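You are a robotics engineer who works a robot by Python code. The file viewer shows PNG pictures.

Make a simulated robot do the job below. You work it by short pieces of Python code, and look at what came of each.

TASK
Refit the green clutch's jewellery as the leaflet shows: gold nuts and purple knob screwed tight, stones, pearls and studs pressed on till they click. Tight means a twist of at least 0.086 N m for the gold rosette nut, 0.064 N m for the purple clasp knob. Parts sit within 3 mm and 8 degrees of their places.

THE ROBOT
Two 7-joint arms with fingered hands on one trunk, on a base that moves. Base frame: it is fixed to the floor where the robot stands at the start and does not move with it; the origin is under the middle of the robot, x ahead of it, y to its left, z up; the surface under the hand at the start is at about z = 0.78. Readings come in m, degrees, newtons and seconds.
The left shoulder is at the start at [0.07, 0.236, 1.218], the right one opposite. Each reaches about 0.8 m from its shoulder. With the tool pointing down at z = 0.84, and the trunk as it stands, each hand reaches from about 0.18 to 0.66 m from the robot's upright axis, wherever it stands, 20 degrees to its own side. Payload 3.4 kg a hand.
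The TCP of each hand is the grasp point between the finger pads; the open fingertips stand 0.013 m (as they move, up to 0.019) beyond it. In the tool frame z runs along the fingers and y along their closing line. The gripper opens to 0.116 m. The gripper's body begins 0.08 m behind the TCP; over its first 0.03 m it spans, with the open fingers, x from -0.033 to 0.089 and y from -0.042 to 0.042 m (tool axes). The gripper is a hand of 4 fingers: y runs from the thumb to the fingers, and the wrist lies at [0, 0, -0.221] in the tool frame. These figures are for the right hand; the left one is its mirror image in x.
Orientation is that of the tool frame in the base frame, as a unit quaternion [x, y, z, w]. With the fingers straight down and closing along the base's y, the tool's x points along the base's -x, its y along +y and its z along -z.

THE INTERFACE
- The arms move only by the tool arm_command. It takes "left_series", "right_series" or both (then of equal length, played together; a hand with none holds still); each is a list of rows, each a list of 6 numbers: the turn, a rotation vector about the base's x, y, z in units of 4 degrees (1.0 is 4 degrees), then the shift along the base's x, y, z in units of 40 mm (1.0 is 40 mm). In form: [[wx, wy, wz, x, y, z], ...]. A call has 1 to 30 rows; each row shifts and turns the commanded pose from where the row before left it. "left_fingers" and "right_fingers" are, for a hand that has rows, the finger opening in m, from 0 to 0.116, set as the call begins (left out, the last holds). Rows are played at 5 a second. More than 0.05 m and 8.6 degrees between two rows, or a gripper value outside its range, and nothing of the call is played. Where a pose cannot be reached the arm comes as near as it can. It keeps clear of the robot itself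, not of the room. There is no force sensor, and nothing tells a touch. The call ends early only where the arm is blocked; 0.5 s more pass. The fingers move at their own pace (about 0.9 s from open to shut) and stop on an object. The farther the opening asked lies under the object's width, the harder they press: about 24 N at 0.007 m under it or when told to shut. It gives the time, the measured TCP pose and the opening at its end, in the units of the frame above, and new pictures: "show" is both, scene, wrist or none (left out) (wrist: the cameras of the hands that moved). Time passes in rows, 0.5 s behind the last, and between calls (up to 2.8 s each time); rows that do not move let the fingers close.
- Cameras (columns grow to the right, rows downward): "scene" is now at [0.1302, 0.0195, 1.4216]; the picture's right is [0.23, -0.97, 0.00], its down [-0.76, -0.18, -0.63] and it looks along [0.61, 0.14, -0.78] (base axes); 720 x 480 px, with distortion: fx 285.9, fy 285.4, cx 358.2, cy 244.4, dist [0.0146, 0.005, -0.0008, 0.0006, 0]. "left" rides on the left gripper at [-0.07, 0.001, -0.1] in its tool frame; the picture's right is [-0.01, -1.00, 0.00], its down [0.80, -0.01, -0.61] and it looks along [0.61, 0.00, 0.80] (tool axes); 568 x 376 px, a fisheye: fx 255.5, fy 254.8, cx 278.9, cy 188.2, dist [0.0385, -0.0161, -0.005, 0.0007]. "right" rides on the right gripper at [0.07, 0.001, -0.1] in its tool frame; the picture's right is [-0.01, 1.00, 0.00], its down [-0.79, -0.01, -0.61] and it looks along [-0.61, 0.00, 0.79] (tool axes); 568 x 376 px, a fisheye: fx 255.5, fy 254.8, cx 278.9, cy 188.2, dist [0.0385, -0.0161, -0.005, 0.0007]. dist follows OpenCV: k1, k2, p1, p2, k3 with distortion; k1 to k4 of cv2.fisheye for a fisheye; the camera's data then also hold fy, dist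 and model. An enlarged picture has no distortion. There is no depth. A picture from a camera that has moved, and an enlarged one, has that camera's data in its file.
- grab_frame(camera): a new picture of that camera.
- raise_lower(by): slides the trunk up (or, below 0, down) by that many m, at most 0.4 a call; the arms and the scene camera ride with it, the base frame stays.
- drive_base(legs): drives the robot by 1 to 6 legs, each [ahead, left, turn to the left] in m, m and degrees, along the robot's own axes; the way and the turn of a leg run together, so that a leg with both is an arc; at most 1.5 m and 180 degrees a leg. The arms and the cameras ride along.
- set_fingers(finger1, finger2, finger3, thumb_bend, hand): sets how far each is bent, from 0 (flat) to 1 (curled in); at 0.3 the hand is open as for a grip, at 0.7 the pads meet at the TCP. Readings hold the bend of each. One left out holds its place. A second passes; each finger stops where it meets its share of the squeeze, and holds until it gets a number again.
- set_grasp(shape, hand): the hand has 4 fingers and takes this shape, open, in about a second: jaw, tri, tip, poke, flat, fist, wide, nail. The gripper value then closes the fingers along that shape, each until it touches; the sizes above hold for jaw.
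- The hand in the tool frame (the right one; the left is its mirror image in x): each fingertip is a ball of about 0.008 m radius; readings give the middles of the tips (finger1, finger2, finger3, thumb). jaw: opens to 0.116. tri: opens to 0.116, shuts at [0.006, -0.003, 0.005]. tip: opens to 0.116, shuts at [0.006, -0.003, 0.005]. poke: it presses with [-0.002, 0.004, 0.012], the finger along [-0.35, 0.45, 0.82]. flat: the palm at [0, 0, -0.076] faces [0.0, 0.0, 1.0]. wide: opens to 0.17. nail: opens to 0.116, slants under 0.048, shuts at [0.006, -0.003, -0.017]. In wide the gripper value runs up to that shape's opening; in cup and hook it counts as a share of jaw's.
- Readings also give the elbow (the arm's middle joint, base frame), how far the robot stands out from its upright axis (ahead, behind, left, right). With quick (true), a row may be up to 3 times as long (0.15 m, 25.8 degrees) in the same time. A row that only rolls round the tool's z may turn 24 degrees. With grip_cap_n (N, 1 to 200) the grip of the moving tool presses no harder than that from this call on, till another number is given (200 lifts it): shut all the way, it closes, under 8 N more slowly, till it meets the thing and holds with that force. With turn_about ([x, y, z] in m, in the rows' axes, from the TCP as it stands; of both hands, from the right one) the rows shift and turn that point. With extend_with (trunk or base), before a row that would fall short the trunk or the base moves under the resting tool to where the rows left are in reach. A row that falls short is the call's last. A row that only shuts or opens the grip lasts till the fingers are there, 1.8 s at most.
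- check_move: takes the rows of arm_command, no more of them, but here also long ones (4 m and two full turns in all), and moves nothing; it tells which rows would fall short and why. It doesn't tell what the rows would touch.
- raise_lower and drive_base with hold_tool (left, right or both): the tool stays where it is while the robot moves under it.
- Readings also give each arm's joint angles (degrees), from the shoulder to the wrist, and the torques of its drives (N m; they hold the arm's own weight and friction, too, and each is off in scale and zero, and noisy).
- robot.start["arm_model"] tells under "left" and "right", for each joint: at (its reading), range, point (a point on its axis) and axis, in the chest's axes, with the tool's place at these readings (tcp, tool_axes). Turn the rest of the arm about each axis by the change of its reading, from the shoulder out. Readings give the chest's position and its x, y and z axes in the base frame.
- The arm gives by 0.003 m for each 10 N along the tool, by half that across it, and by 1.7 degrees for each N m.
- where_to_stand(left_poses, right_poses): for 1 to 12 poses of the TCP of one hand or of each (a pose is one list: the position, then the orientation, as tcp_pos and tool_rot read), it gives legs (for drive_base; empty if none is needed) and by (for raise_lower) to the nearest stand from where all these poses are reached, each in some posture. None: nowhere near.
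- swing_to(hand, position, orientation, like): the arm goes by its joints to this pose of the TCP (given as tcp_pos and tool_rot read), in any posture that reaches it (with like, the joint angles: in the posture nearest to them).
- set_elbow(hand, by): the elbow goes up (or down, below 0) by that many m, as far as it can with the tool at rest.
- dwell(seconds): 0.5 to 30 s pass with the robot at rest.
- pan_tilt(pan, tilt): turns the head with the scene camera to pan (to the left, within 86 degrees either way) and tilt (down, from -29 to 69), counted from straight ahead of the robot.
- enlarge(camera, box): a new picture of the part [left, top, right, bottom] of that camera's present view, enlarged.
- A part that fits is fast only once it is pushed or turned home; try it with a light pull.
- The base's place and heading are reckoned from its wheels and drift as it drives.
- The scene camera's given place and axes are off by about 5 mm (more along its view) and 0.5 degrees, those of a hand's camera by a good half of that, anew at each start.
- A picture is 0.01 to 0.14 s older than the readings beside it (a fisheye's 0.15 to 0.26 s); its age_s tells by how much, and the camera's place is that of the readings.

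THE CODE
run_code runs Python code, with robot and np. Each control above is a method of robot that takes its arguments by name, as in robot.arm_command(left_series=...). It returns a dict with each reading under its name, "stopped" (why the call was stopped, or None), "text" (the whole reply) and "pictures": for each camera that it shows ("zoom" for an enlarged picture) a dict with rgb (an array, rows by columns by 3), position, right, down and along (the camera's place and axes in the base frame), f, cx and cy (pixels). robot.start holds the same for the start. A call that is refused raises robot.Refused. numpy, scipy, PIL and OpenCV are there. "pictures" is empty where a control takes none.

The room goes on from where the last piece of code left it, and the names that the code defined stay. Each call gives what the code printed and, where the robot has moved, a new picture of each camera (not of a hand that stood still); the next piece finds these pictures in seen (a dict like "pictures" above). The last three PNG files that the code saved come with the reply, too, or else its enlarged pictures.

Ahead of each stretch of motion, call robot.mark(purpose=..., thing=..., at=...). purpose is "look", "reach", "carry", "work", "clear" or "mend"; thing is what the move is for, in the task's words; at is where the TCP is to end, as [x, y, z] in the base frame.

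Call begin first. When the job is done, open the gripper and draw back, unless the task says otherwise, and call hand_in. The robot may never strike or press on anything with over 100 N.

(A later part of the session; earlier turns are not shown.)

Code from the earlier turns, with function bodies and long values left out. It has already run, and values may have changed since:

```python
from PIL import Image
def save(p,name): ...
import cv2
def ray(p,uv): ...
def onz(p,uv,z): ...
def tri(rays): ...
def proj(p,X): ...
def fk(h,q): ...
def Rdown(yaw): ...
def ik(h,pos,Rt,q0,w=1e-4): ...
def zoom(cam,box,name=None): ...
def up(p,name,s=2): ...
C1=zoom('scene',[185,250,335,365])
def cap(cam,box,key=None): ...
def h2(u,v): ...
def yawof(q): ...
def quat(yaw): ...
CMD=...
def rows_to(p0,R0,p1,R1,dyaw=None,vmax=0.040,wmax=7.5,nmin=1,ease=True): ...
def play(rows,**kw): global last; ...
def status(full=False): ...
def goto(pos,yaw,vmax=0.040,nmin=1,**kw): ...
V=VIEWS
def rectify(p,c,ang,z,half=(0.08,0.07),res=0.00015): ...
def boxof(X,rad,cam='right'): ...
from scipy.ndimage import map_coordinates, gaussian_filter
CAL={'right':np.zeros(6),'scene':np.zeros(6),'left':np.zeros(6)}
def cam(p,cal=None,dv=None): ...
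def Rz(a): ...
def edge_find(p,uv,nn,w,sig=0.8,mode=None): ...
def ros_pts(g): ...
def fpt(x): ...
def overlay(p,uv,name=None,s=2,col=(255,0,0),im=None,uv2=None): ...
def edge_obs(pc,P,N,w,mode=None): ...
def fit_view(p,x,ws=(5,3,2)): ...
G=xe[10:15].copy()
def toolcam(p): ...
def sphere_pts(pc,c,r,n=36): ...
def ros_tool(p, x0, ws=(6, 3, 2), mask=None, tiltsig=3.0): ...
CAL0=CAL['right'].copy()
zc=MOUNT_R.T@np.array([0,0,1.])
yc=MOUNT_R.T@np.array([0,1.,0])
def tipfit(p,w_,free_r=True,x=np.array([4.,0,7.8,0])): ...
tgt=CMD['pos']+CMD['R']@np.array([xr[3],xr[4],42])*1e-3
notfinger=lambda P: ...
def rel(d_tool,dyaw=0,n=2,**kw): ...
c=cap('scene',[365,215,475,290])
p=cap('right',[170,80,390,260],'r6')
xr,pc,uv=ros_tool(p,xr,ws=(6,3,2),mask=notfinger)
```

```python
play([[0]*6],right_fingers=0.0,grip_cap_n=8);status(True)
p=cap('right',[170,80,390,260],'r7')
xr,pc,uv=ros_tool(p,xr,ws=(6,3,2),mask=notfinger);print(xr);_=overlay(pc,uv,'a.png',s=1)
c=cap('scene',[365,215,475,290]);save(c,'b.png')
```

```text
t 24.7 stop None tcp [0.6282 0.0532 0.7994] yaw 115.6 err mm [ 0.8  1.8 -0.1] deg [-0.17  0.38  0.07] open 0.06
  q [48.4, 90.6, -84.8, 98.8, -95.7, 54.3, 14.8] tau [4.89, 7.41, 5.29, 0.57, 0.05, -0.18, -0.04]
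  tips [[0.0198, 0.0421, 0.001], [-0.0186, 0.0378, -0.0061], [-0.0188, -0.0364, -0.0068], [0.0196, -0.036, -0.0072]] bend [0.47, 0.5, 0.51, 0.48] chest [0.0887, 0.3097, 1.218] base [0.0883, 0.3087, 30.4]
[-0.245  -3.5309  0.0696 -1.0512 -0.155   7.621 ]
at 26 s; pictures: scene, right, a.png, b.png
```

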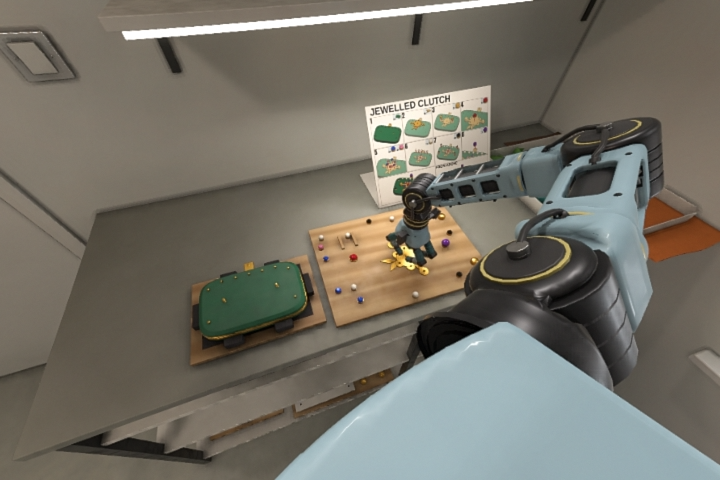

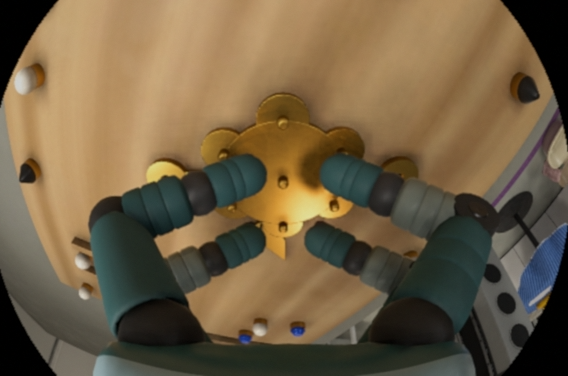

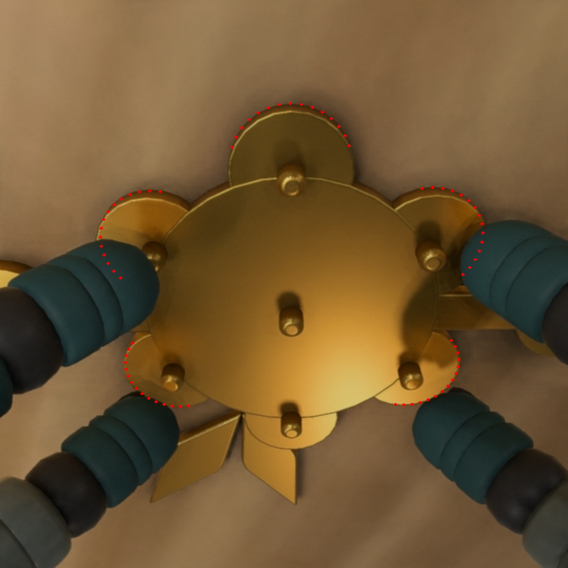

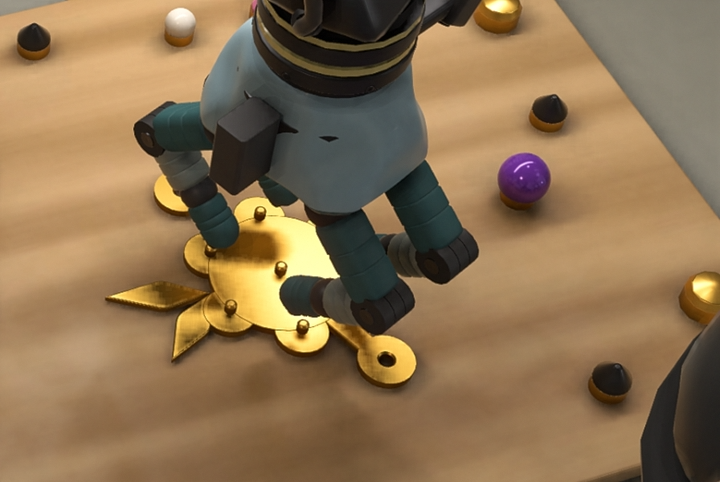

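```python
ZTOUCH=CMD['pos'][2]+0.0022
robot.mark(purpose='mend',thing='gold rosette',at=list(CMD['pos']+[0,0,0.014]))
rel([0,0,-14],0,n=2);status(True)
last=robot.set_grasp(shape='jaw',hand='right');status(True)
robot.mark(purpose='reach',thing='gold rosette',at=list(CMD['pos']-[0,0,0.013]))
rel([0,0,5],0,n=3,right_fingers=0.080);status(True)
```

```text
t 27.7 stop None tcp [0.6294 0.0533 0.8125] yaw 115.6 err mm [ 2.   1.9 -1. ] deg [0.09 0.35 0.07] open 0.0
  q [49.0, 92.2, -83.7, 100.5, -95.3, 55.7, 14.8] tau [5.33, 6.88, 5.46, -0.38, 0.07, -0.04, -0.08]
  tips [[0.0196, 0.0085, -0.0172], [-0.0193, 0.0058, -0.0165], [-0.0191, -0.0045, -0.0176], [0.0188, -0.0036, -0.0182]] bend [0.75, 0.76, 0.76, 0.57] chest [0.0887, 0.3098, 1.2181] base [0.0883, 0.3087, 30.4]
t 28.6 stop None tcp [0.6293 0.0533 0.8125] yaw 115.6 err mm [ 1.9  1.9 -1. ] deg [0.09 0.35 0.07] open 0.1142
  q [49.0, 92.2, -83.7, 100.5, -95.3, 55.7, 14.7] tau [5.75, 7.47, 5.23, 0.48, -0.03, -0.05, 0.0]
  tips [[0.0187, 0.0612, 0.0054], [-0.019, 0.0634, 0.0068], [-0.0195, -0.0612, 0.0067], [0.0194, -0.0618, 0.0065]] bend [0.33, 0.32, 0.33, 0.3] chest [0.0887, 0.3097, 1.2181] base [0.0883, 0.3087, 30.4]
t 29.8 stop None tcp [0.6279 0.0511 0.8103] yaw 115.6 err mm [ 0.5 -0.3  1.8] deg [0.09 0.35 0.07] open 0.0819
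  q [48.7, 92.0, -84.0, 100.1, -95.3, 55.2, 14.6] tau [5.28, 7.63, 5.27, 0.44, -0.01, 0.02, -0.06]
  tips [[0.0187, 0.0464, 0.0058], [-0.0198, 0.0485, 0.0049], [-0.0186, -0.0468, 0.005], [0.0195, -0.0484, 0.0052]] bend [0.43, 0.43, 0.43, 0.41] chest [0.0887, 0.3097, 1.2181] base [0.0883, 0.3087, 30.4]
at 30 s; pictures: scene, right
```

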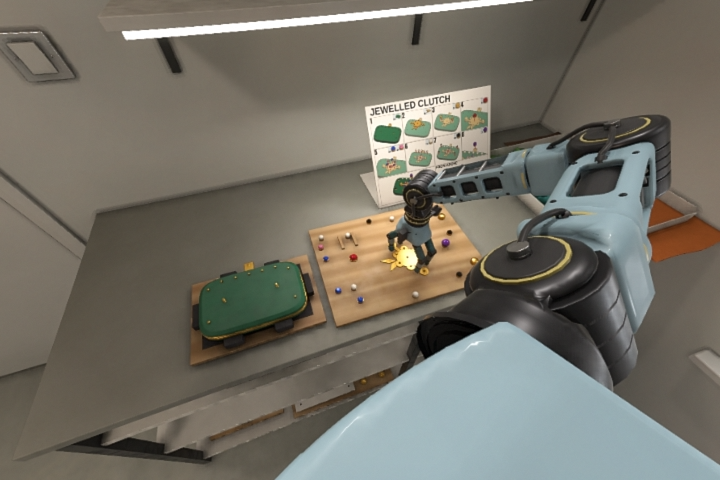

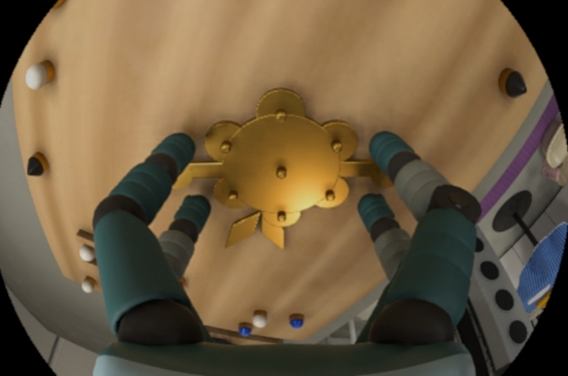

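```python
p=cap('right',[170,80,390,260],'r8')
xr,pc,uv=ros_tool(p,np.r_[0,0,0,0,0,15.5],ws=(10,5,2),mask=notfinger,tiltsig=0.5);print(xr);_=overlay(pc,uv,'a.png',s=1)
```

```text
[ 0.4179  0.4313  0.7103 -1.6318 -0.9916 15.34  ]
at 30 s; pictures: a.png
```

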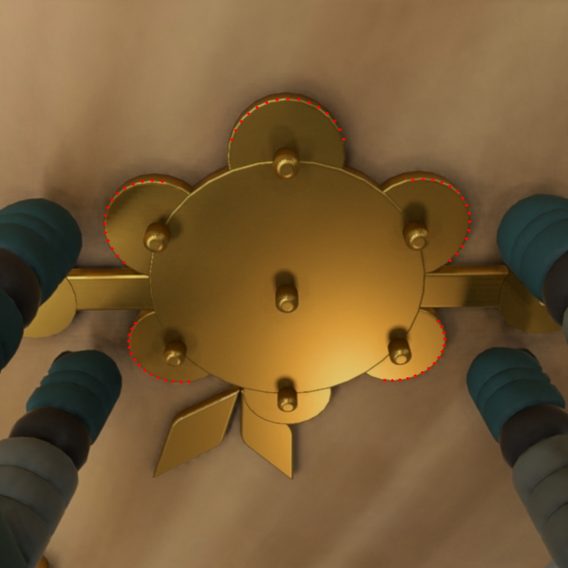

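```python
rel([-1.4,-0.9,7.2],-0.5,n=3);status()
p=cap('right',[170,80,390,260],'r9')
xr,pc,uv=ros_tool(p,np.r_[0,0,0,0,0,8.5],ws=(10,5,2),mask=notfinger,tiltsig=0.5);print(xr)
play([[0]*6]*3,right_fingers=0.062,grip_cap_n=10);status(True)
```

```text
t 31.1 stop None tcp [0.6292 0.0543 0.8041] yaw 115.1 err mm [1.6 1.3 2.8] deg [0.06 0.1  0.06] open 0.079
  q [48.2, 90.8, -84.2, 99.2, -95.8, 54.4, 15.6] tau [4.83, 5.92, 4.24, 0.06, 0.23, -0.1, -0.12]
[0.4574 0.4006 0.1875 0.3366 0.8432 8.8915]
t 32.5 stop None tcp [0.6277 0.0552 0.8043] yaw 115.1 err mm [0.1 2.2 3. ] deg [-0.04  0.16  0.06] open 0.0574
  q [48.4, 90.8, -84.1, 99.3, -95.8, 54.8, 15.5] tau [3.59, 5.15, 3.28, 0.2, 0.12, -0.1, -0.07]
  tips [[0.0197, 0.0376, 0.0052], [-0.0192, 0.037, 0.0056], [-0.0181, -0.0385, 0.0044], [0.0192, -0.0363, 0.0036]] bend [0.5, 0.5, 0.5, 0.5] chest [0.0879, 0.3103, 1.218] base [0.0883, 0.3087, 30.4]
at 33 s; pictures: scene, right, 067_zoom.png
```

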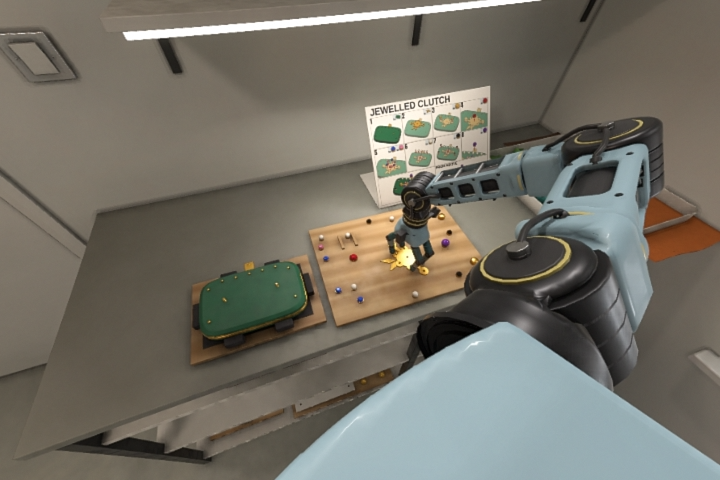

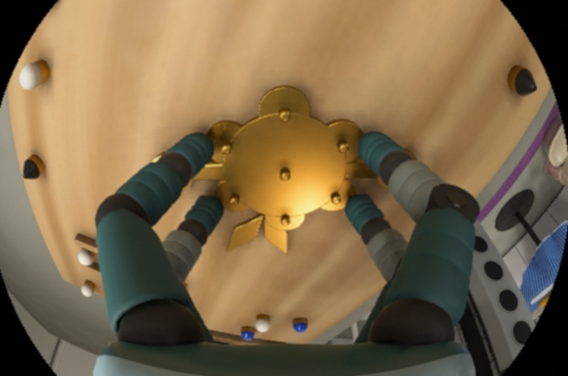

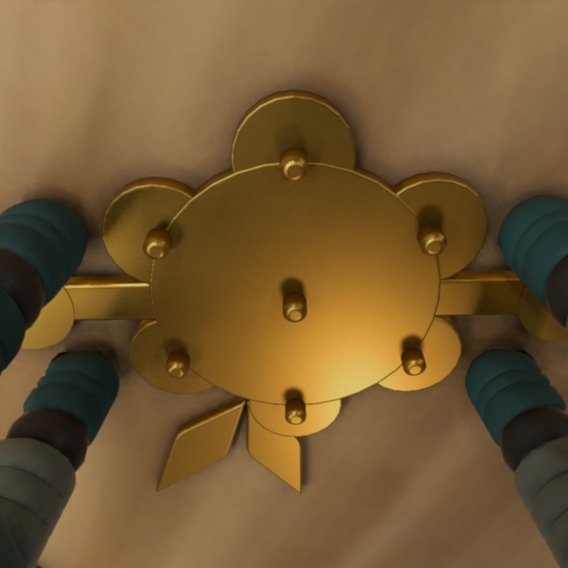

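```python
p=cap('right',[170,80,390,260],'r10');save(p,'a.png')
c=cap('scene',[365,215,475,290]);save(c,'b.png')
```

```text
at 33 s; pictures: a.png, b.png
```

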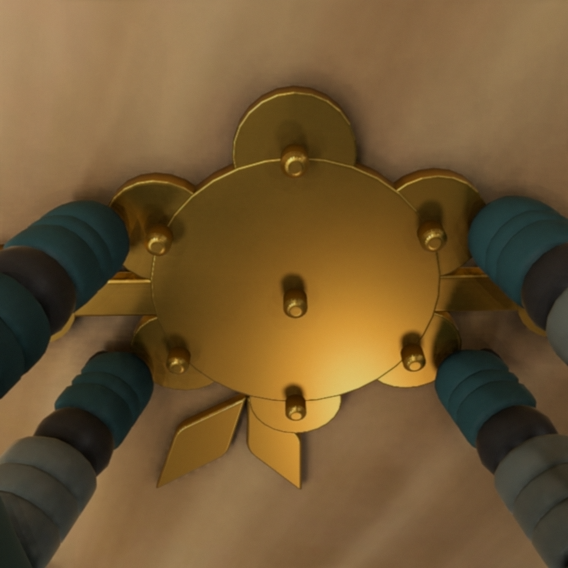

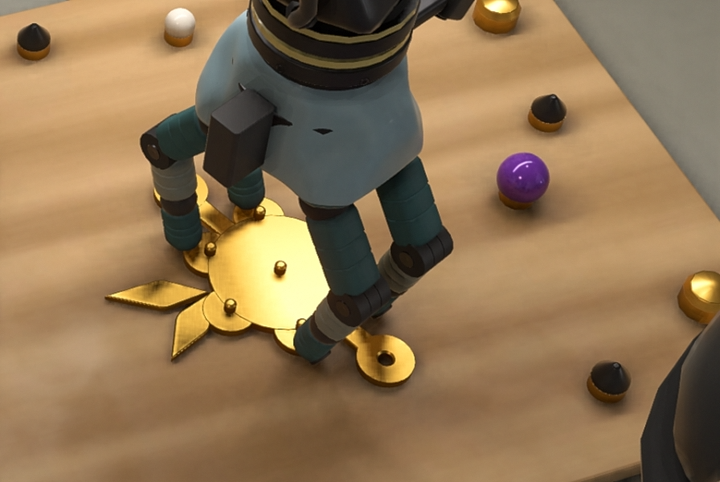

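```python
p=cap('right',[180,120,260,240]);save(p,'a.png')
p=cap('right',[320,120,400,240]);save(p,'b.png')
c=cap('scene',[385,235,440,280]);save(c,'c.png')
m2=lambda P:(np.abs(P[:,0])<0.030)
xr,pc,uv=ros_tool(V['r10'],np.r_[0,0,0,0.5,1,9.5],ws=(6,3,2),mask=m2,tiltsig=0.3);print(xr)
```

```text
[ 0.0271  0.1209 -0.2709  0.2756  0.9702 10.528 ]
at 33 s; pictures: a.png, b.png, c.png
```

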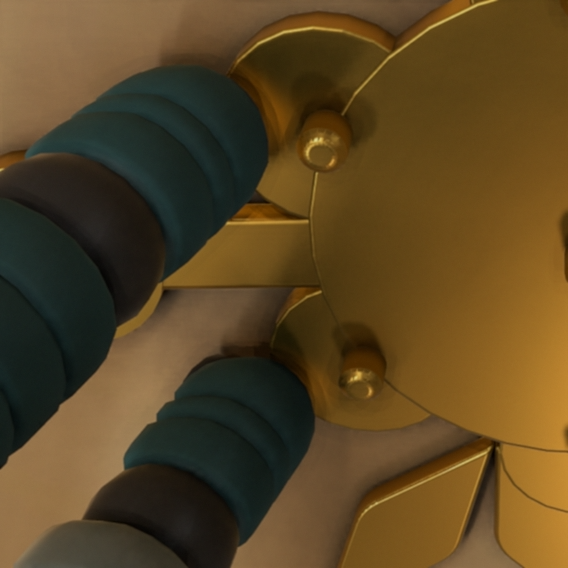

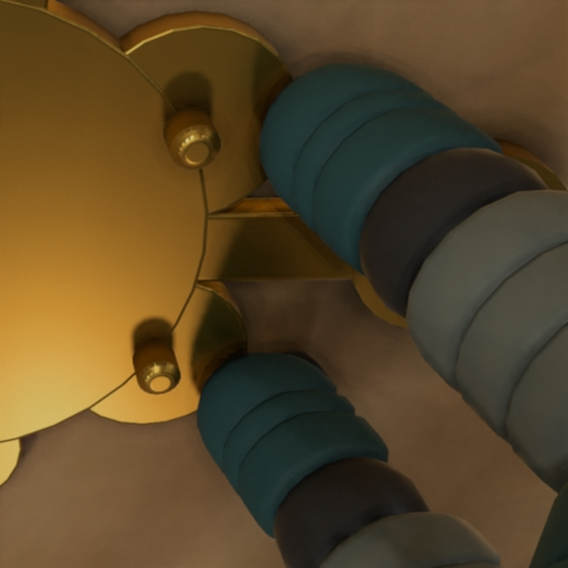

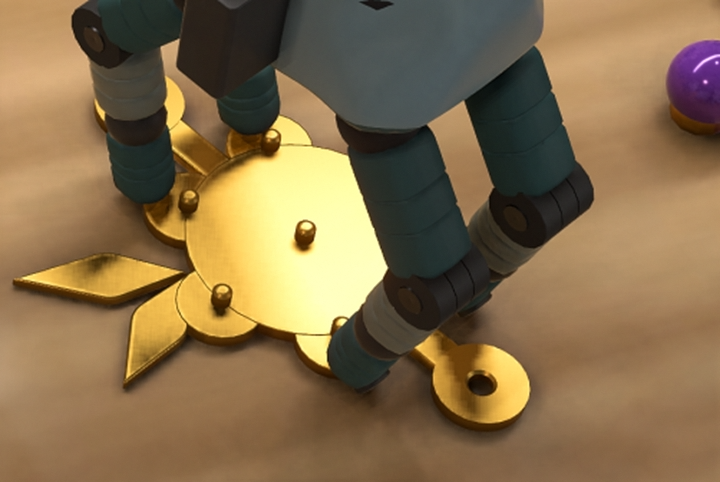

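```python
play([[0]*6]*2,right_fingers=0.040,grip_cap_n=10);status(True)
```

```text
t 33.2 stop None tcp [0.6279 0.0554 0.8044] yaw 115.1 err mm [0.3 2.4 3.1] deg [0.06 0.1  0.22] open 0.0544
  q [48.4, 90.9, -84.0, 99.4, -95.8, 54.8, 15.6] tau [2.6, 5.98, 2.76, 0.74, 0.03, 0.08, -0.03]
  tips [[0.0193, 0.0353, 0.0043], [-0.0186, 0.0363, 0.0037], [-0.0187, -0.0346, 0.0043], [0.019, -0.035, 0.004]] bend [0.51, 0.51, 0.52, 0.51] chest [0.0883, 0.3102, 1.2179] base [0.0883, 0.3087, 30.4]
at 33 s; pictures: scene, right
```

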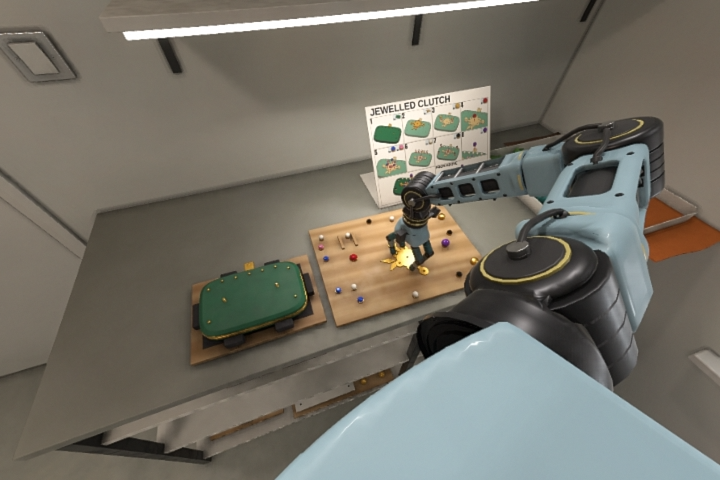

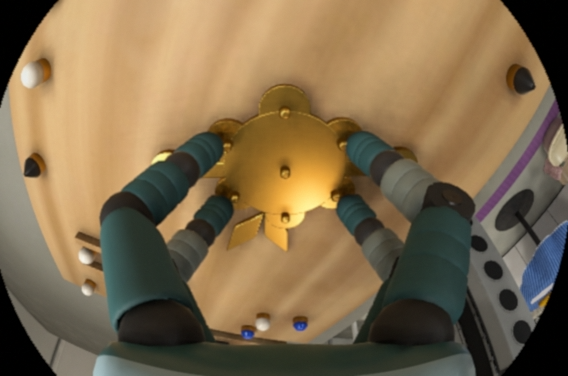

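```python
p=cap('right',[170,80,390,260],'r11');save(p,'a.png')
c=cap('scene',[385,235,440,280]);save(c,'c.png')
xr,pc,uv=ros_tool(V['r11'],xr,ws=(6,3,2),mask=m2,tiltsig=0.3);print(xr)
```

```text
[-0.038   0.1365 -0.2045  0.7527  1.0024 11.803 ]
at 33 s; pictures: a.png, c.png
```

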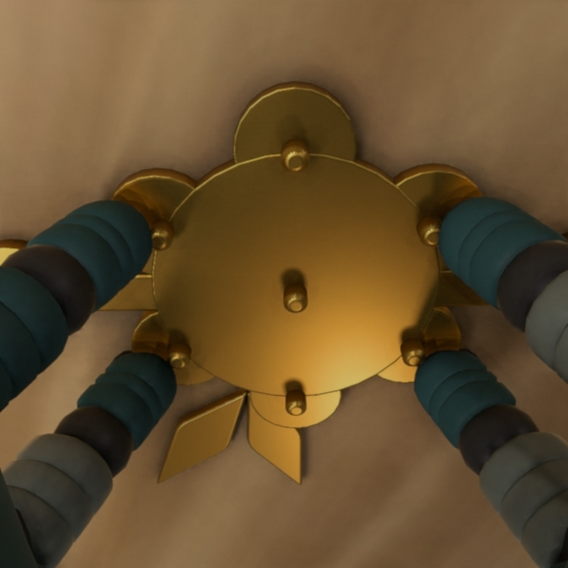

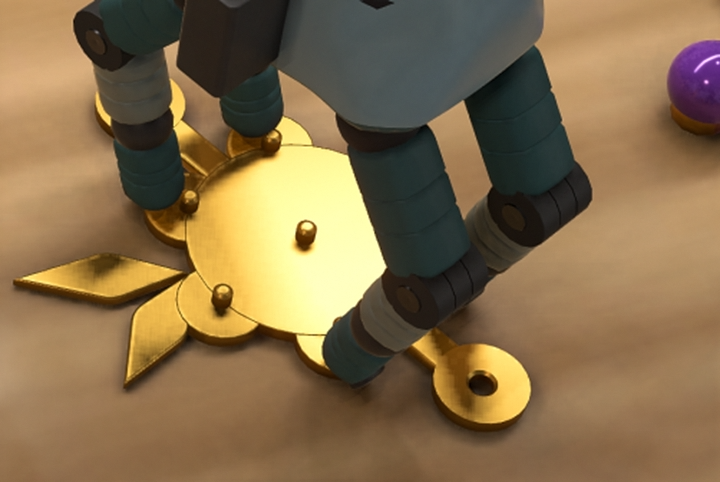

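```python
robot.mark(purpose='carry',thing='gold rosette',at=[0.60,0.465,0.85])
rel([0,0,-16],0,n=5);status(True)
p=cap('right',[170,80,390,260],'r12');save(p,'a.png')
c=cap('scene',[385,230,440,275]);save(c,'c.png')
```

```text
t 34.6 stop None tcp [0.6272 0.0542 0.8183] yaw 115.1 err mm [-0.4  1.2  1. ] deg [0.09 0.35 0.22] open 0.0536
  q [48.9, 92.9, -83.1, 101.5, -95.2, 56.3, 15.5] tau [6.33, 7.42, 5.86, 0.81, 0.13, 0.06, -0.1]
  tips [[0.0191, 0.0356, 0.0041], [-0.0199, 0.0356, 0.0041], [-0.0185, -0.0337, 0.0043], [0.0192, -0.0344, 0.0044]] bend [0.51, 0.51, 0.52, 0.52] chest [0.09, 0.3099, 1.2186] base [0.0883, 0.3087, 30.4]
at 35 s; pictures: scene, right, a.png, c.png
```

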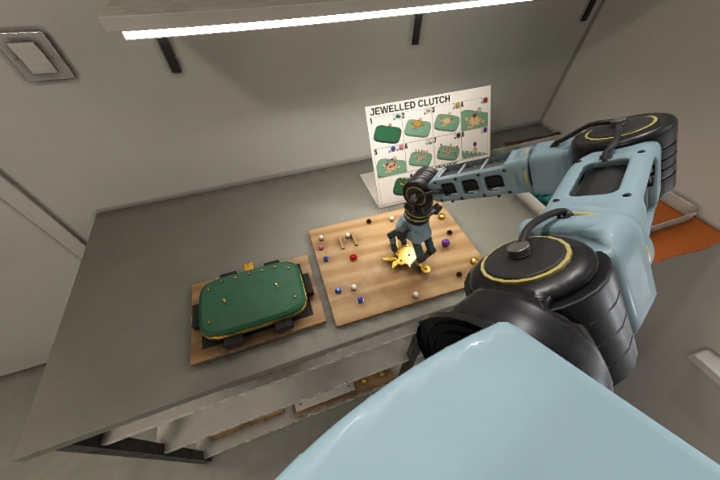

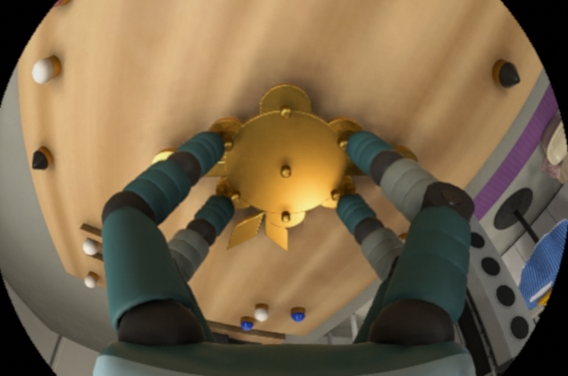

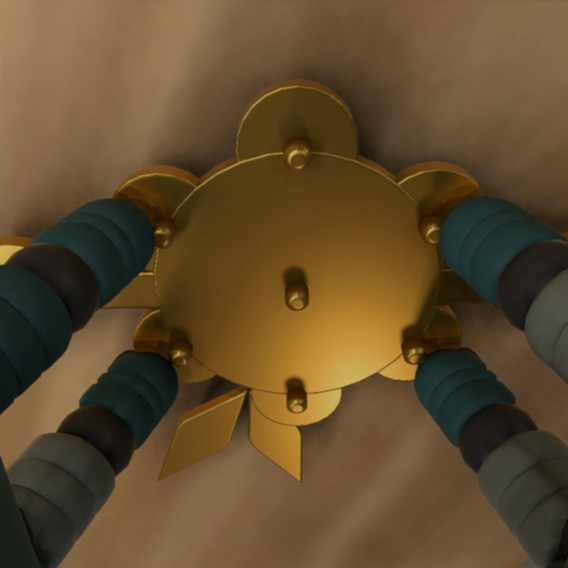

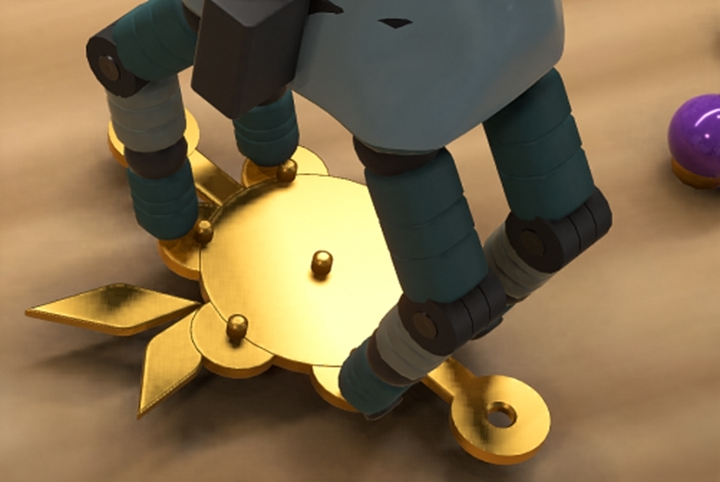

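```python
def path(wps,vmax=0.04,wmax=7.5,**kw):
    # wps: list of (pos,yaw[,tilt]); one flowing series through them
    from scipy.interpolate import PchipInterpolator
    Pn=np.array([np.r_[CMD['pos'],CMD['yaw']]]+[np.r_[w[0],w[1]] for w in wps])
    d=np.maximum(np.linalg.norm(np.diff(Pn[:,:3],axis=0),axis=1)/vmax,np.abs(np.diff(Pn[:,3]))/wmax);T=np.r_[0,np.cumsum(np.maximum(d,1e-3))]
    f=PchipInterpolator(T/T[-1],Pn);n=max(2,int(T[-1]))
    while True:
        t=np.linspace(0,1,n+1);Q=np.diff(f(0.5*t+0.5*(3*t**2-2*t**3)),axis=0)
        if np.linalg.norm(Q[:,:3],axis=1).max()<=vmax*1.15 and np.abs(Q[:,3]).max()<=min(8.5,wmax*1.12):break
        n+=1
    rows=[[0,0,q[3]/4,*(q[:3]/0.04)] for q in Q]
    for i in range(0,len(rows),30): play(rows[i:i+30],**kw)
    return last
path([([0.626,0.065,0.865],117),([0.62,0.22,0.915],140)],vmax=0.035);status(True)
p=cap('right',[170,80,390,260],'r13')
xr,pc,uv=ros_tool(V['r12'],xr,ws=(6,3,2),mask=m2,tiltsig=0.3);print(xr)
xr,pc,uv=ros_tool(p,xr,ws=(6,3,2),mask=m2,tiltsig=0.3);print(xr)
p=cap('right',[0,60,280,340],'r13b');save(p,'a.png')
```

```text
t 36.5 stop None tcp [0.6216 0.2192 0.9139] yaw 140.0 err mm [ 1.6 -0.8 -1.1] deg [0.33 0.24 0.12] open 0.0531
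  q [63.1, 77.3, -75.3, 112.0, -99.5, 81.3, 15.1] tau [8.31, 4.31, 6.23, 1.1, 0.07, -0.1, -0.09]
  tips [[0.0191, 0.0356, 0.0041], [-0.0199, 0.0356, 0.0041], [-0.0185, -0.0337, 0.0043], [0.0192, -0.0344, 0.0044]] bend [0.51, 0.51, 0.52, 0.52] chest [0.0895, 0.3093, 1.2202] base [0.0883, 0.3087, 30.4]
[ 0.0122  0.1745 -0.0405  0.8726  1.3556 12.4039]
[-0.0308  0.0206  0.1162  0.9653  1.1584 12.7966]
at 37 s; pictures: scene, right, a.png
```

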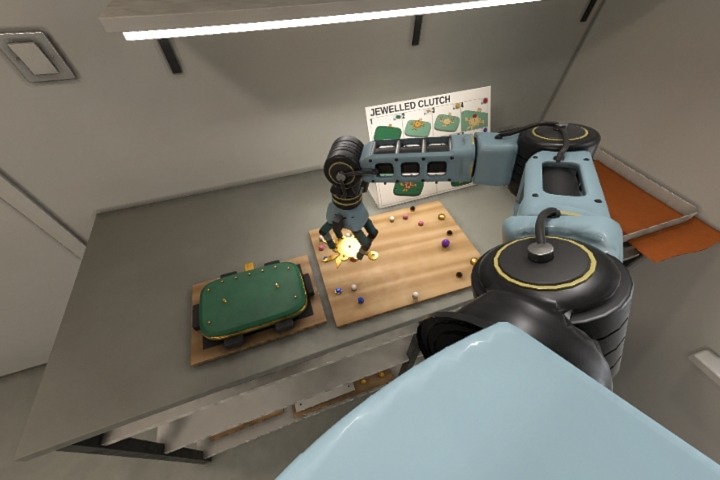

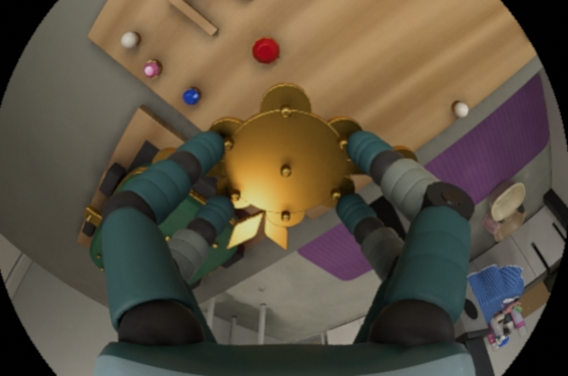

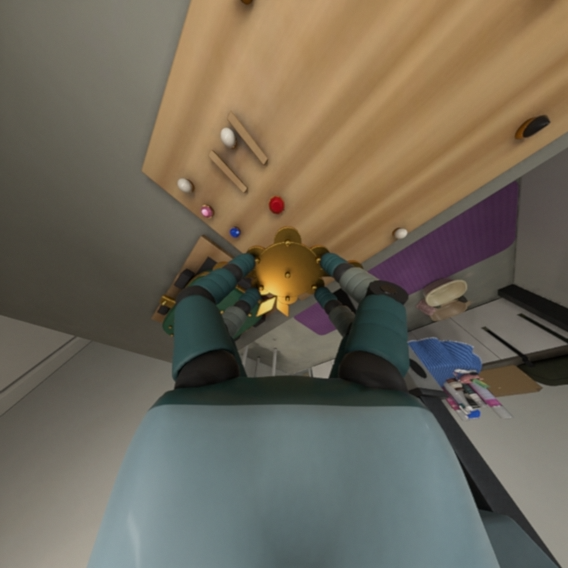

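```python
cap('right',[110,20,300,120],'r13c')
path([([0.565,0.44,0.915],178)],vmax=0.035);status(True)
p=cap('right',[170,80,390,260],'r14')
xr,pc,uv=ros_tool(p,xr,ws=(6,3,2),mask=m2,tiltsig=0.3);print(xr)
```

```text
t 39.1 stop None tcp [0.565  0.4409 0.9172] yaw 178.0 err mm [0.  0.9 2.2] deg [0.24 0.45 0.05] open 0.0534
  q [70.8, 36.4, -79.9, 96.4, -105.2, 90.0, 1.2] tau [12.91, 0.97, 6.31, 1.69, 0.07, -0.01, -0.06]
  tips [[0.0191, 0.0356, 0.0041], [-0.0199, 0.0356, 0.0041], [-0.0185, -0.0337, 0.0043], [0.0192, -0.0344, 0.0044]] bend [0.51, 0.51, 0.52, 0.52] chest [0.0889, 0.3112, 1.2194] base [0.0883, 0.3087, 30.4]
[ 0.0289  0.013   0.7935  1.631   0.4397 12.4469]
at 39 s; pictures: scene, right, 087_zoom.png, 089_zoom.png
```

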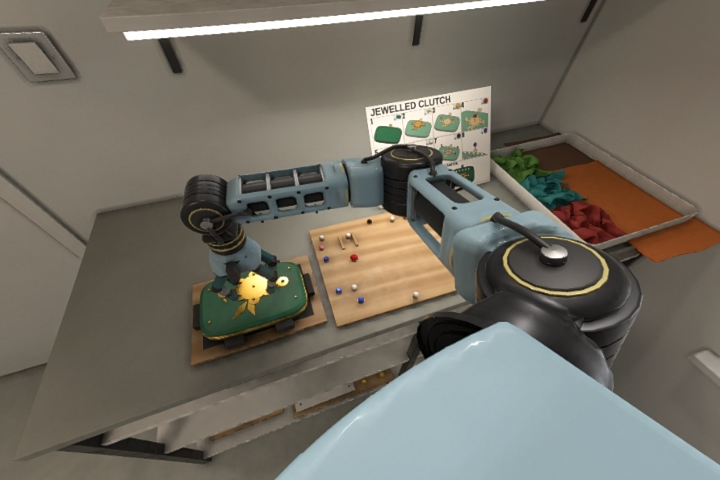

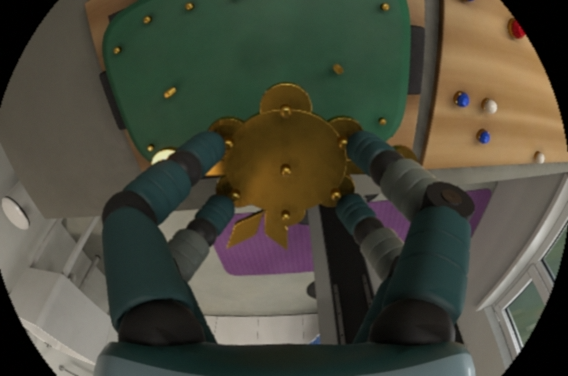

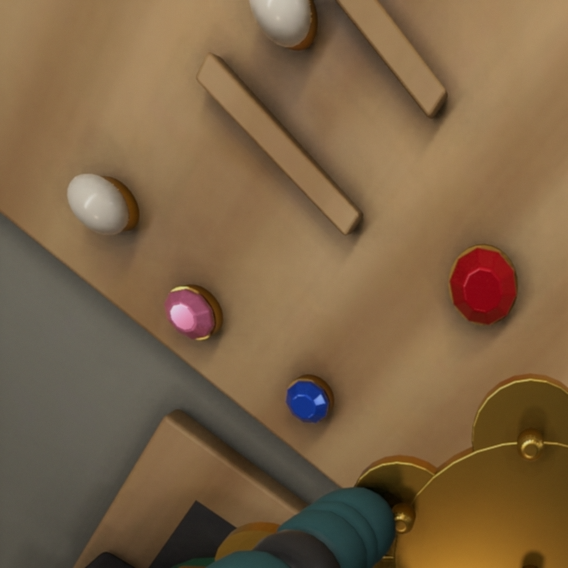

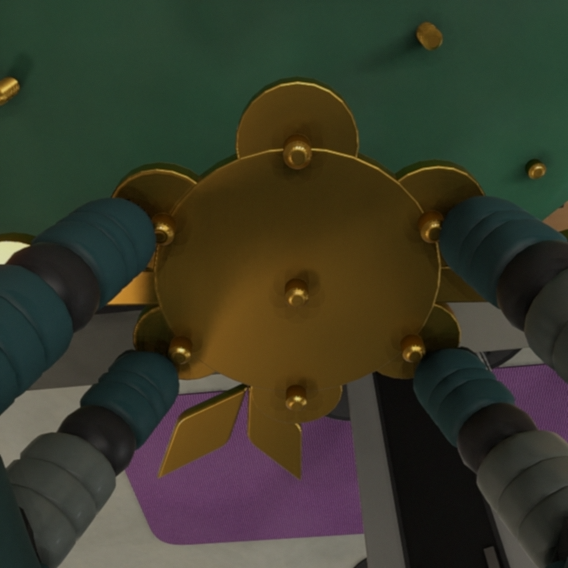

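```python
def mosaic(ims,cols,size=284,name='a.png'):
    ims=[cv2.resize(i,(size,int(size*i.shape[0]/i.shape[1])),interpolation=cv2.INTER_AREA if i.shape[1]>size else cv2.INTER_CUBIC) for i in ims];h=max(i.shape[0] for i in ims)
    rows=(len(ims)+cols-1)//cols;M=np.zeros((rows*h,cols*size,3),np.uint8)
    for k,i in enumerate(ims):M[(k//cols)*h:(k//cols)*h+i.shape[0],(k%cols)*size:(k%cols+1)*size]=i
    Image.fromarray(M).save(name)
a=cap('right',[105,0,205,105],'c14a');save(a,'a.png')
b=cap('right',[315,0,405,130],'c14b');save(b,'b.png')
cap('right',[125,125,180,175],'c14c')
c=cap('scene',[190,255,320,345],'cs14');save(c,'c.png')
```

```text
at 39 s; pictures: a.png, b.png, c.png
```

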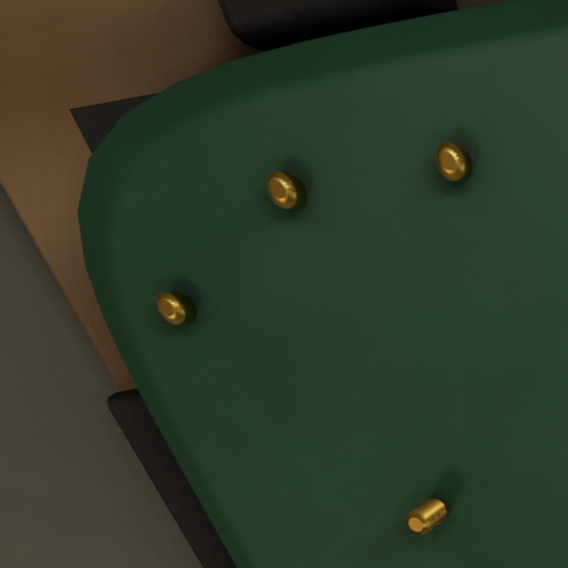

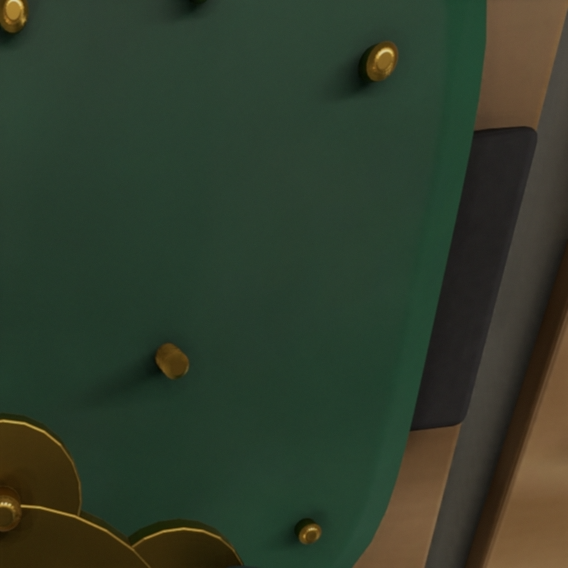

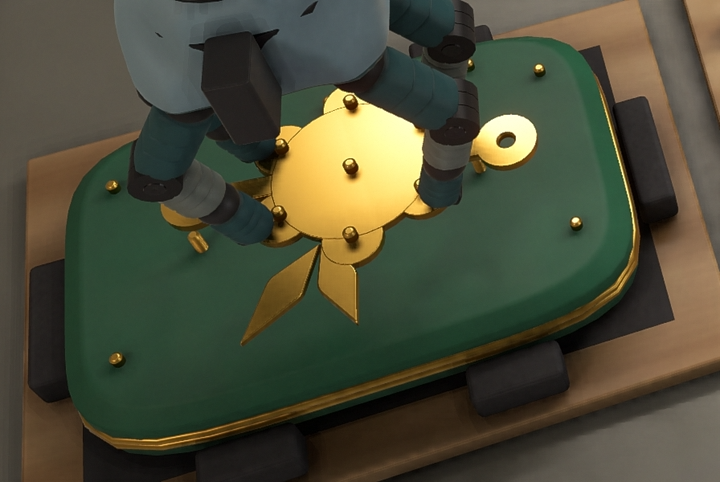

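```python
def crop(p,uv,hw=30,size=284,marks=()):
    s=size/(2*hw);M=np.array([[s,0,size/2-0.5-s*uv[0]],[0,s,size/2-0.5-s*uv[1]]])
    im=cv2.warpAffine(p['rgb'],M,(size,size),flags=cv2.INTER_CUBIC)
    for m in marks:
        q=M@np.r_[m,1];cv2.circle(im,(int(q[0]*16),int(q[1]*16)),16,(255,0,0),-1,cv2.LINE_AA,4)
    return im
pts=[('c14a',(416.5,524)),('c14b',(175.5,368)),('c14a',(166.5,307)),('c14a',(280,188)),('c14a',(449,161)),('c14b',(384,60)),('c14b',(310,535)),('c14b',(15,13))]
mosaic([crop(V[k],uv,marks=[uv]) for k,uv in pts],4)
for z in (0.835,0.84,0.845):
    A_=onz(cam(V['c14a']),pts[0][1],z);B_=onz(cam(V['c14b']),pts[1][1],z);print(z,(A_+B_)/2,np.linalg.norm(A_-B_),np.degrees(np.arctan2(*(B_-A_)[1::-1])))
```

```text
0.835 [0.5967 0.4635 0.835 ] 0.12541280177035244 -86.1982115521149
0.84 [0.5979 0.4628 0.84  ] 0.12187172148225621 -86.19821155211488
0.845 [0.599  0.4622 0.845 ] 0.11833064119416016 -86.19821155211487
at 39 s; pictures: a.png
```

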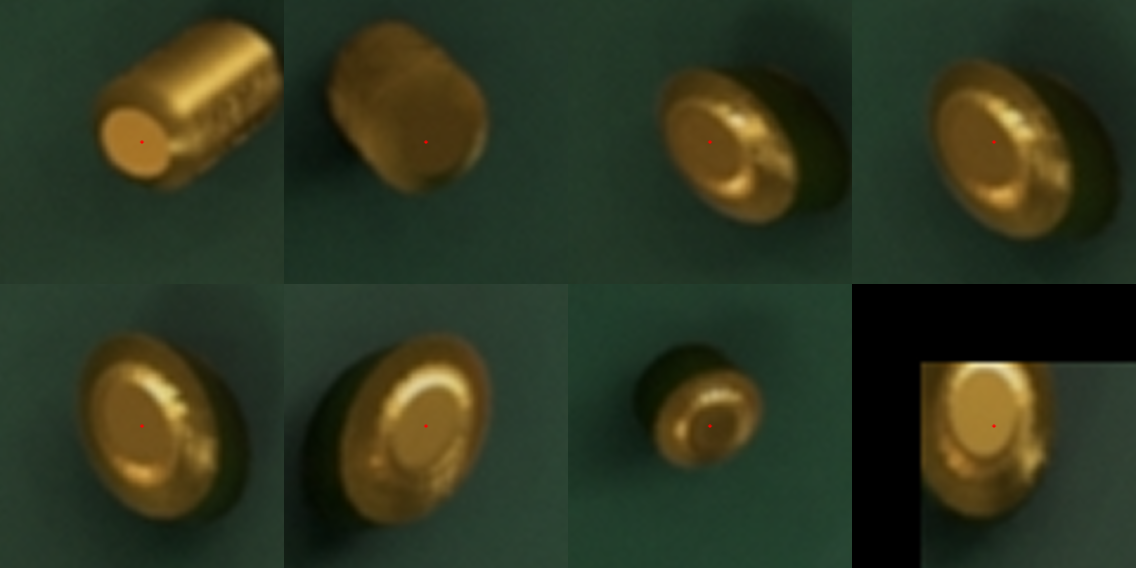

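```python
goto([0.5965,0.4625,0.889],184.4,vmax=0.015);status(True)
p=cap('right',[170,80,390,260],'r15')
a=cap('right',[100,0,215,160],'c15a');save(a,'a.png')
b=cap('right',[350,0,465,160],'c15b');save(b,'b.png')
c=cap('right',[205,0,360,80],'c15c');save(c,'c.png')
cap('scene',[190,255,320,345],'cs15');
```

```text
t 40.4 stop None tcp [0.5977 0.4655 0.889 ] yaw 184.4 err mm [1.2 3.  0. ] deg [-0.02  0.46  0.07] open 0.0534
  q [70.5, 29.9, -81.5, 82.6, -106.3, 86.4, -12.0] tau [14.43, -0.45, 5.91, 1.59, -0.04, -0.01, -0.06]
  tips [[0.0191, 0.0356, 0.0041], [-0.0199, 0.0356, 0.0041], [-0.0185, -0.0337, 0.0043], [0.0192, -0.0344, 0.0044]] bend [0.51, 0.51, 0.52, 0.52] chest [0.0891, 0.3113, 1.2194] base [0.0883, 0.3087, 30.4]
at 40 s; pictures: scene, right, a.png, b.png, c.png
```

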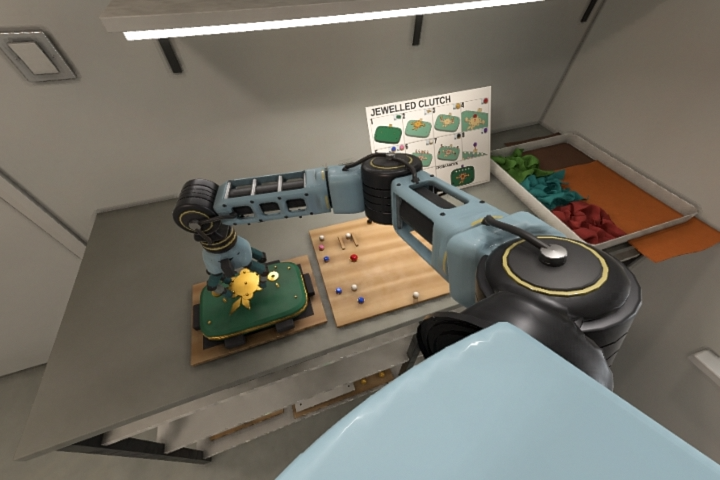

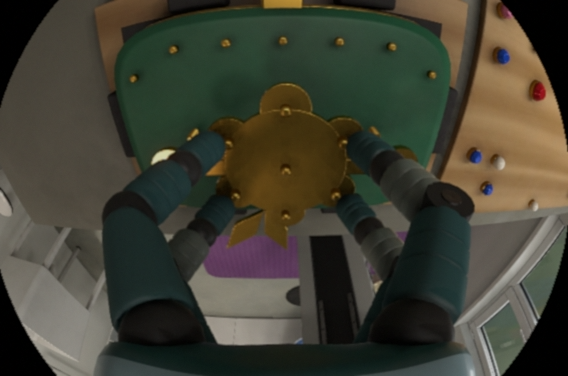

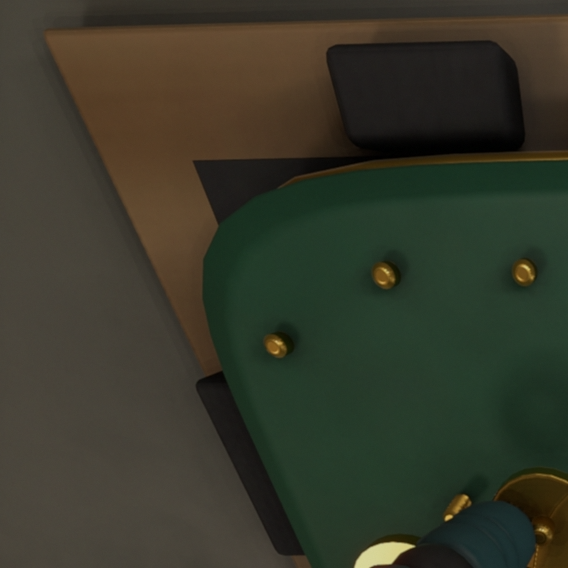

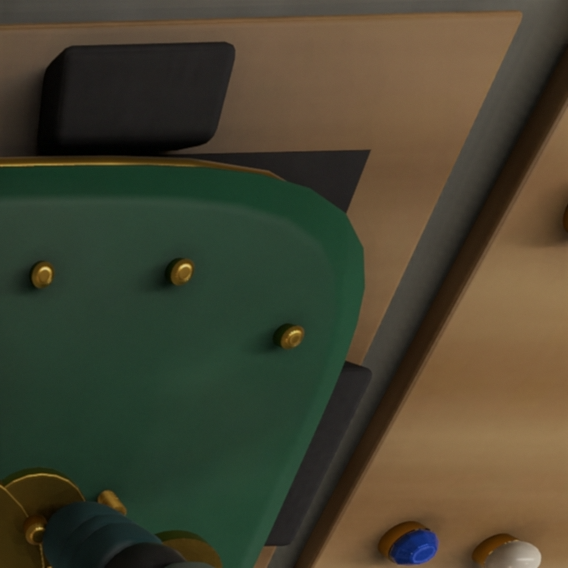

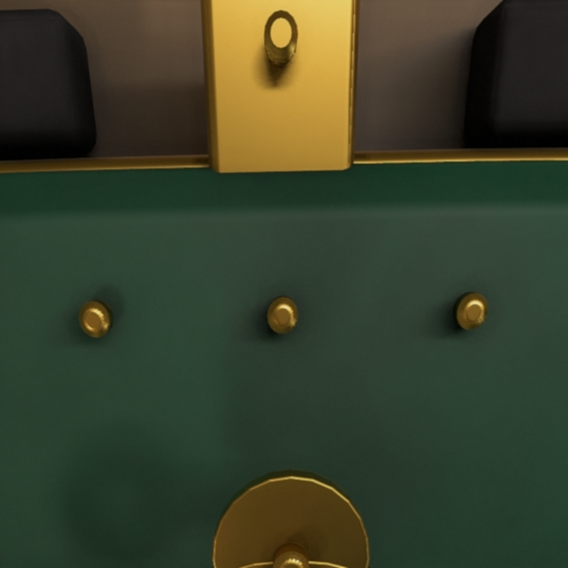

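```python
from scipy.ndimage import label as cclabel
TH=np.linspace(0,2*np.pi,32,endpoint=False);CIRC=np.stack([np.cos(TH),np.sin(TH),0*TH],1)
DIRS=np.stack([np.cos(np.linspace(0,2*np.pi,24,endpoint=False)),np.sin(np.linspace(0,2*np.pi,24,endpoint=False))],1)
def solid(profile): return np.concatenate([CIRC*r+[0,0,z] for r,z in profile])*1e-3
def blob(p,uv,hw,score,thr,s=4,seedr=None):
    size=int(2*hw*s);M=np.array([[s,0,size/2-0.5-s*uv[0]],[0,s,size/2-0.5-s*uv[1]]])
    im=cv2.warpAffine(p['rgb'],M,(size,size),flags=cv2.INTER_CUBIC).astype(float);im=gaussian_filter(im,(s*.6,s*.6,0))
    m=score(im)>thr;lb,n=cclabel(m)
    if n==0:return None
    yy,xx=np.mgrid[:size,:size];wgt=np.exp(-((xx-size/2)**2+(yy-size/2)**2)/(2*(size/5)**2))
    k=1+np.argmax([wgt[lb==i].sum() for i in range(1,n+1)])
    c=cv2.findContours((lb==k).astype(np.uint8),cv2.RETR_EXTERNAL,cv2.CHAIN_APPROX_NONE)[0][0][:,0].astype(float)
    return (c-M[:,2])/s
goldsc=lambda im:(im[...,0]-im[...,1])/(im[...,0]+im[...,1]+10)
def cl_model(m):
    py,sp,cx,cy1,cy2=m[:5]
    return {**{'P%d'%i:np.array([(i-2)*sp,py,0]) for i in range(5)},'FL':np.array([-cx,cy1,0]),'FR':np.array([cx,cy1,0]),'NL':np.array([-cx,-cy2,0]),'NR':np.array([cx,-cy2,0]),'SL':np.array([-G[0],0,0]),'SR':np.array([G[0],0,0])}
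def cl_prof(n,m):
    if n[0]=='S':return [(m[8],0),(m[8],m[9]-1.2),(m[8]-1.0,m[9])]
    return [(m[5],m[6]),(m[7],m[6]+1.5)]
def c2w(X,pose): return np.atleast_2d(X)@Rz(pose[3]).T+np.array(pose[:3])*1e-3
pose=np.array([598.4,462.5,831,-86.2]);cm=np.array([60,31,92,42,42,2.6,3.5,1.3,2.4,11.])
for k,uv in [('c15c',(95,319)),('c15c',(282,316)),('c15c',(472,312)),('c15a',(276,346)),('c15b',(291,336)),('c14b',(309,533))]:
    print(k,Rz(-pose[3])@(onz(cam(V[k]),uv,0.8345)-pose[:3]*1e-3)*1000)
for uv in [(290,601),(1010,387),(285,330),(953,147),(624,198),(397,259),(412,408),(852,282),(615,112)]: print(Rz(-pose[3])@(onz(C1,h2(*uv),0.836)-pose[:3]*1e-3)*1000)
```

```text
c15c [-35.3628  57.4266   3.5   ]
c15c [-3.6246 57.7487  3.5   ]
c15c [28.4614 58.2098  3.5   ]
c15a [-97.8845  42.5013   3.5   ]
c15b [91.4509 45.4656  3.5   ]
c14b [ 95.7866 -42.9138   3.5   ]
[-95.0647 -49.3154   5.    ]
[ 92.3306 -49.3286   5.    ]
[-94.7235  35.0311   5.    ]
[92.2882 34.8328  5.    ]
[-1.0815 48.5743  5.    ]
[-64.1912  48.7919   5.    ]
[-62.5748  -1.9072   5.    ]
[56.816  -1.5956  5.    ]
[-0.4589 80.6435  5.    ]
at 40 s; pictures: none, as the robot has not moved
```

```python
cm=np.array([55.7,31.8,94.5,42,42,2.6,3.5,1.3,2.4,11.])
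def livecam(cam_='right',dv=None):
    p=dict(robot.grab_frame(camera=cam_)['pictures'][cam_]);p['cam']=cam_;p['tcp']=np.array(last['right_tcp_pos']);p['rot']=np.array(last['right_tool_rot'])
    return cam(p,None,dv)
def capat(X,pc,hw=30,key=None):
    u,v=proj(pc,X)[0];H_,W_=pc['rgb'].shape[:2];u=np.clip(u,hw,W_-hw);v=np.clip(v,hw,H_-hw)
    return cap(pc['cam'],[u-hw,v-hw,u+hw,v+hw],key)
def feat_obs(p,n,m,pose,dv=None,thr=0.035):
    pc=cam(p,None,dv);X=c2w(cl_model(m)[n]*1e-3+solid(cl_prof(n,m)),pose);uv=proj(pc,X);c=(uv.min(0)+uv.max(0))/2;hw=(uv.max(0)-uv.min(0)).max()*1.15
    if c.min()<hw*.4 or c[0]>p['rgb'].shape[1]-hw*.4 or c[1]>p['rgb'].shape[0]-hw*.4:return None
    ct=blob(p,c,hw,goldsc,thr)
    return None if ct is None else dict(p=p,n=n,ct=ct,h=(ct@DIRS.T).max(0),c=c,hw=hw,w=np.ones(24))
dv15=np.array([0,0,0.8,-2,2.8,0]);dv14=np.zeros(6)
pc=livecam(dv=dv15);OB=[]
for n in ['P0','P1','P2','P3','P4','FL','FR','SL','SR']:
    p=capat(c2w(cl_model(cm)[n]*1e-3+[0,0,0.004],pose)[0],pc,key='z15'+n);o=feat_obs(p,n,cm,pose,dv15)
    if o:o['v']=1;OB.append(o)
for k,n in [('c14a','FL'),('c14a','P0'),('c14a','P1'),('c14a','SL'),('c14b','SR'),('c14b','FR'),('c14b','NR')]:
    o=feat_obs(V[k],n,cm,pose,dv14)
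    if o:o['v']=0;OB.append(o)
print([o['n'] for o in OB])
mosaic([crop(o['p'],o['c'],o['hw'],190,marks=o['ct'][::8]) for o in OB],6,190)
```

```text
['P0', 'P1', 'P2', 'P3', 'P4', 'FL', 'FR', 'SL', 'SR', 'FL', 'P0', 'P1', 'SL', 'SR', 'FR', 'NR']
at 40 s; pictures: a.png
```

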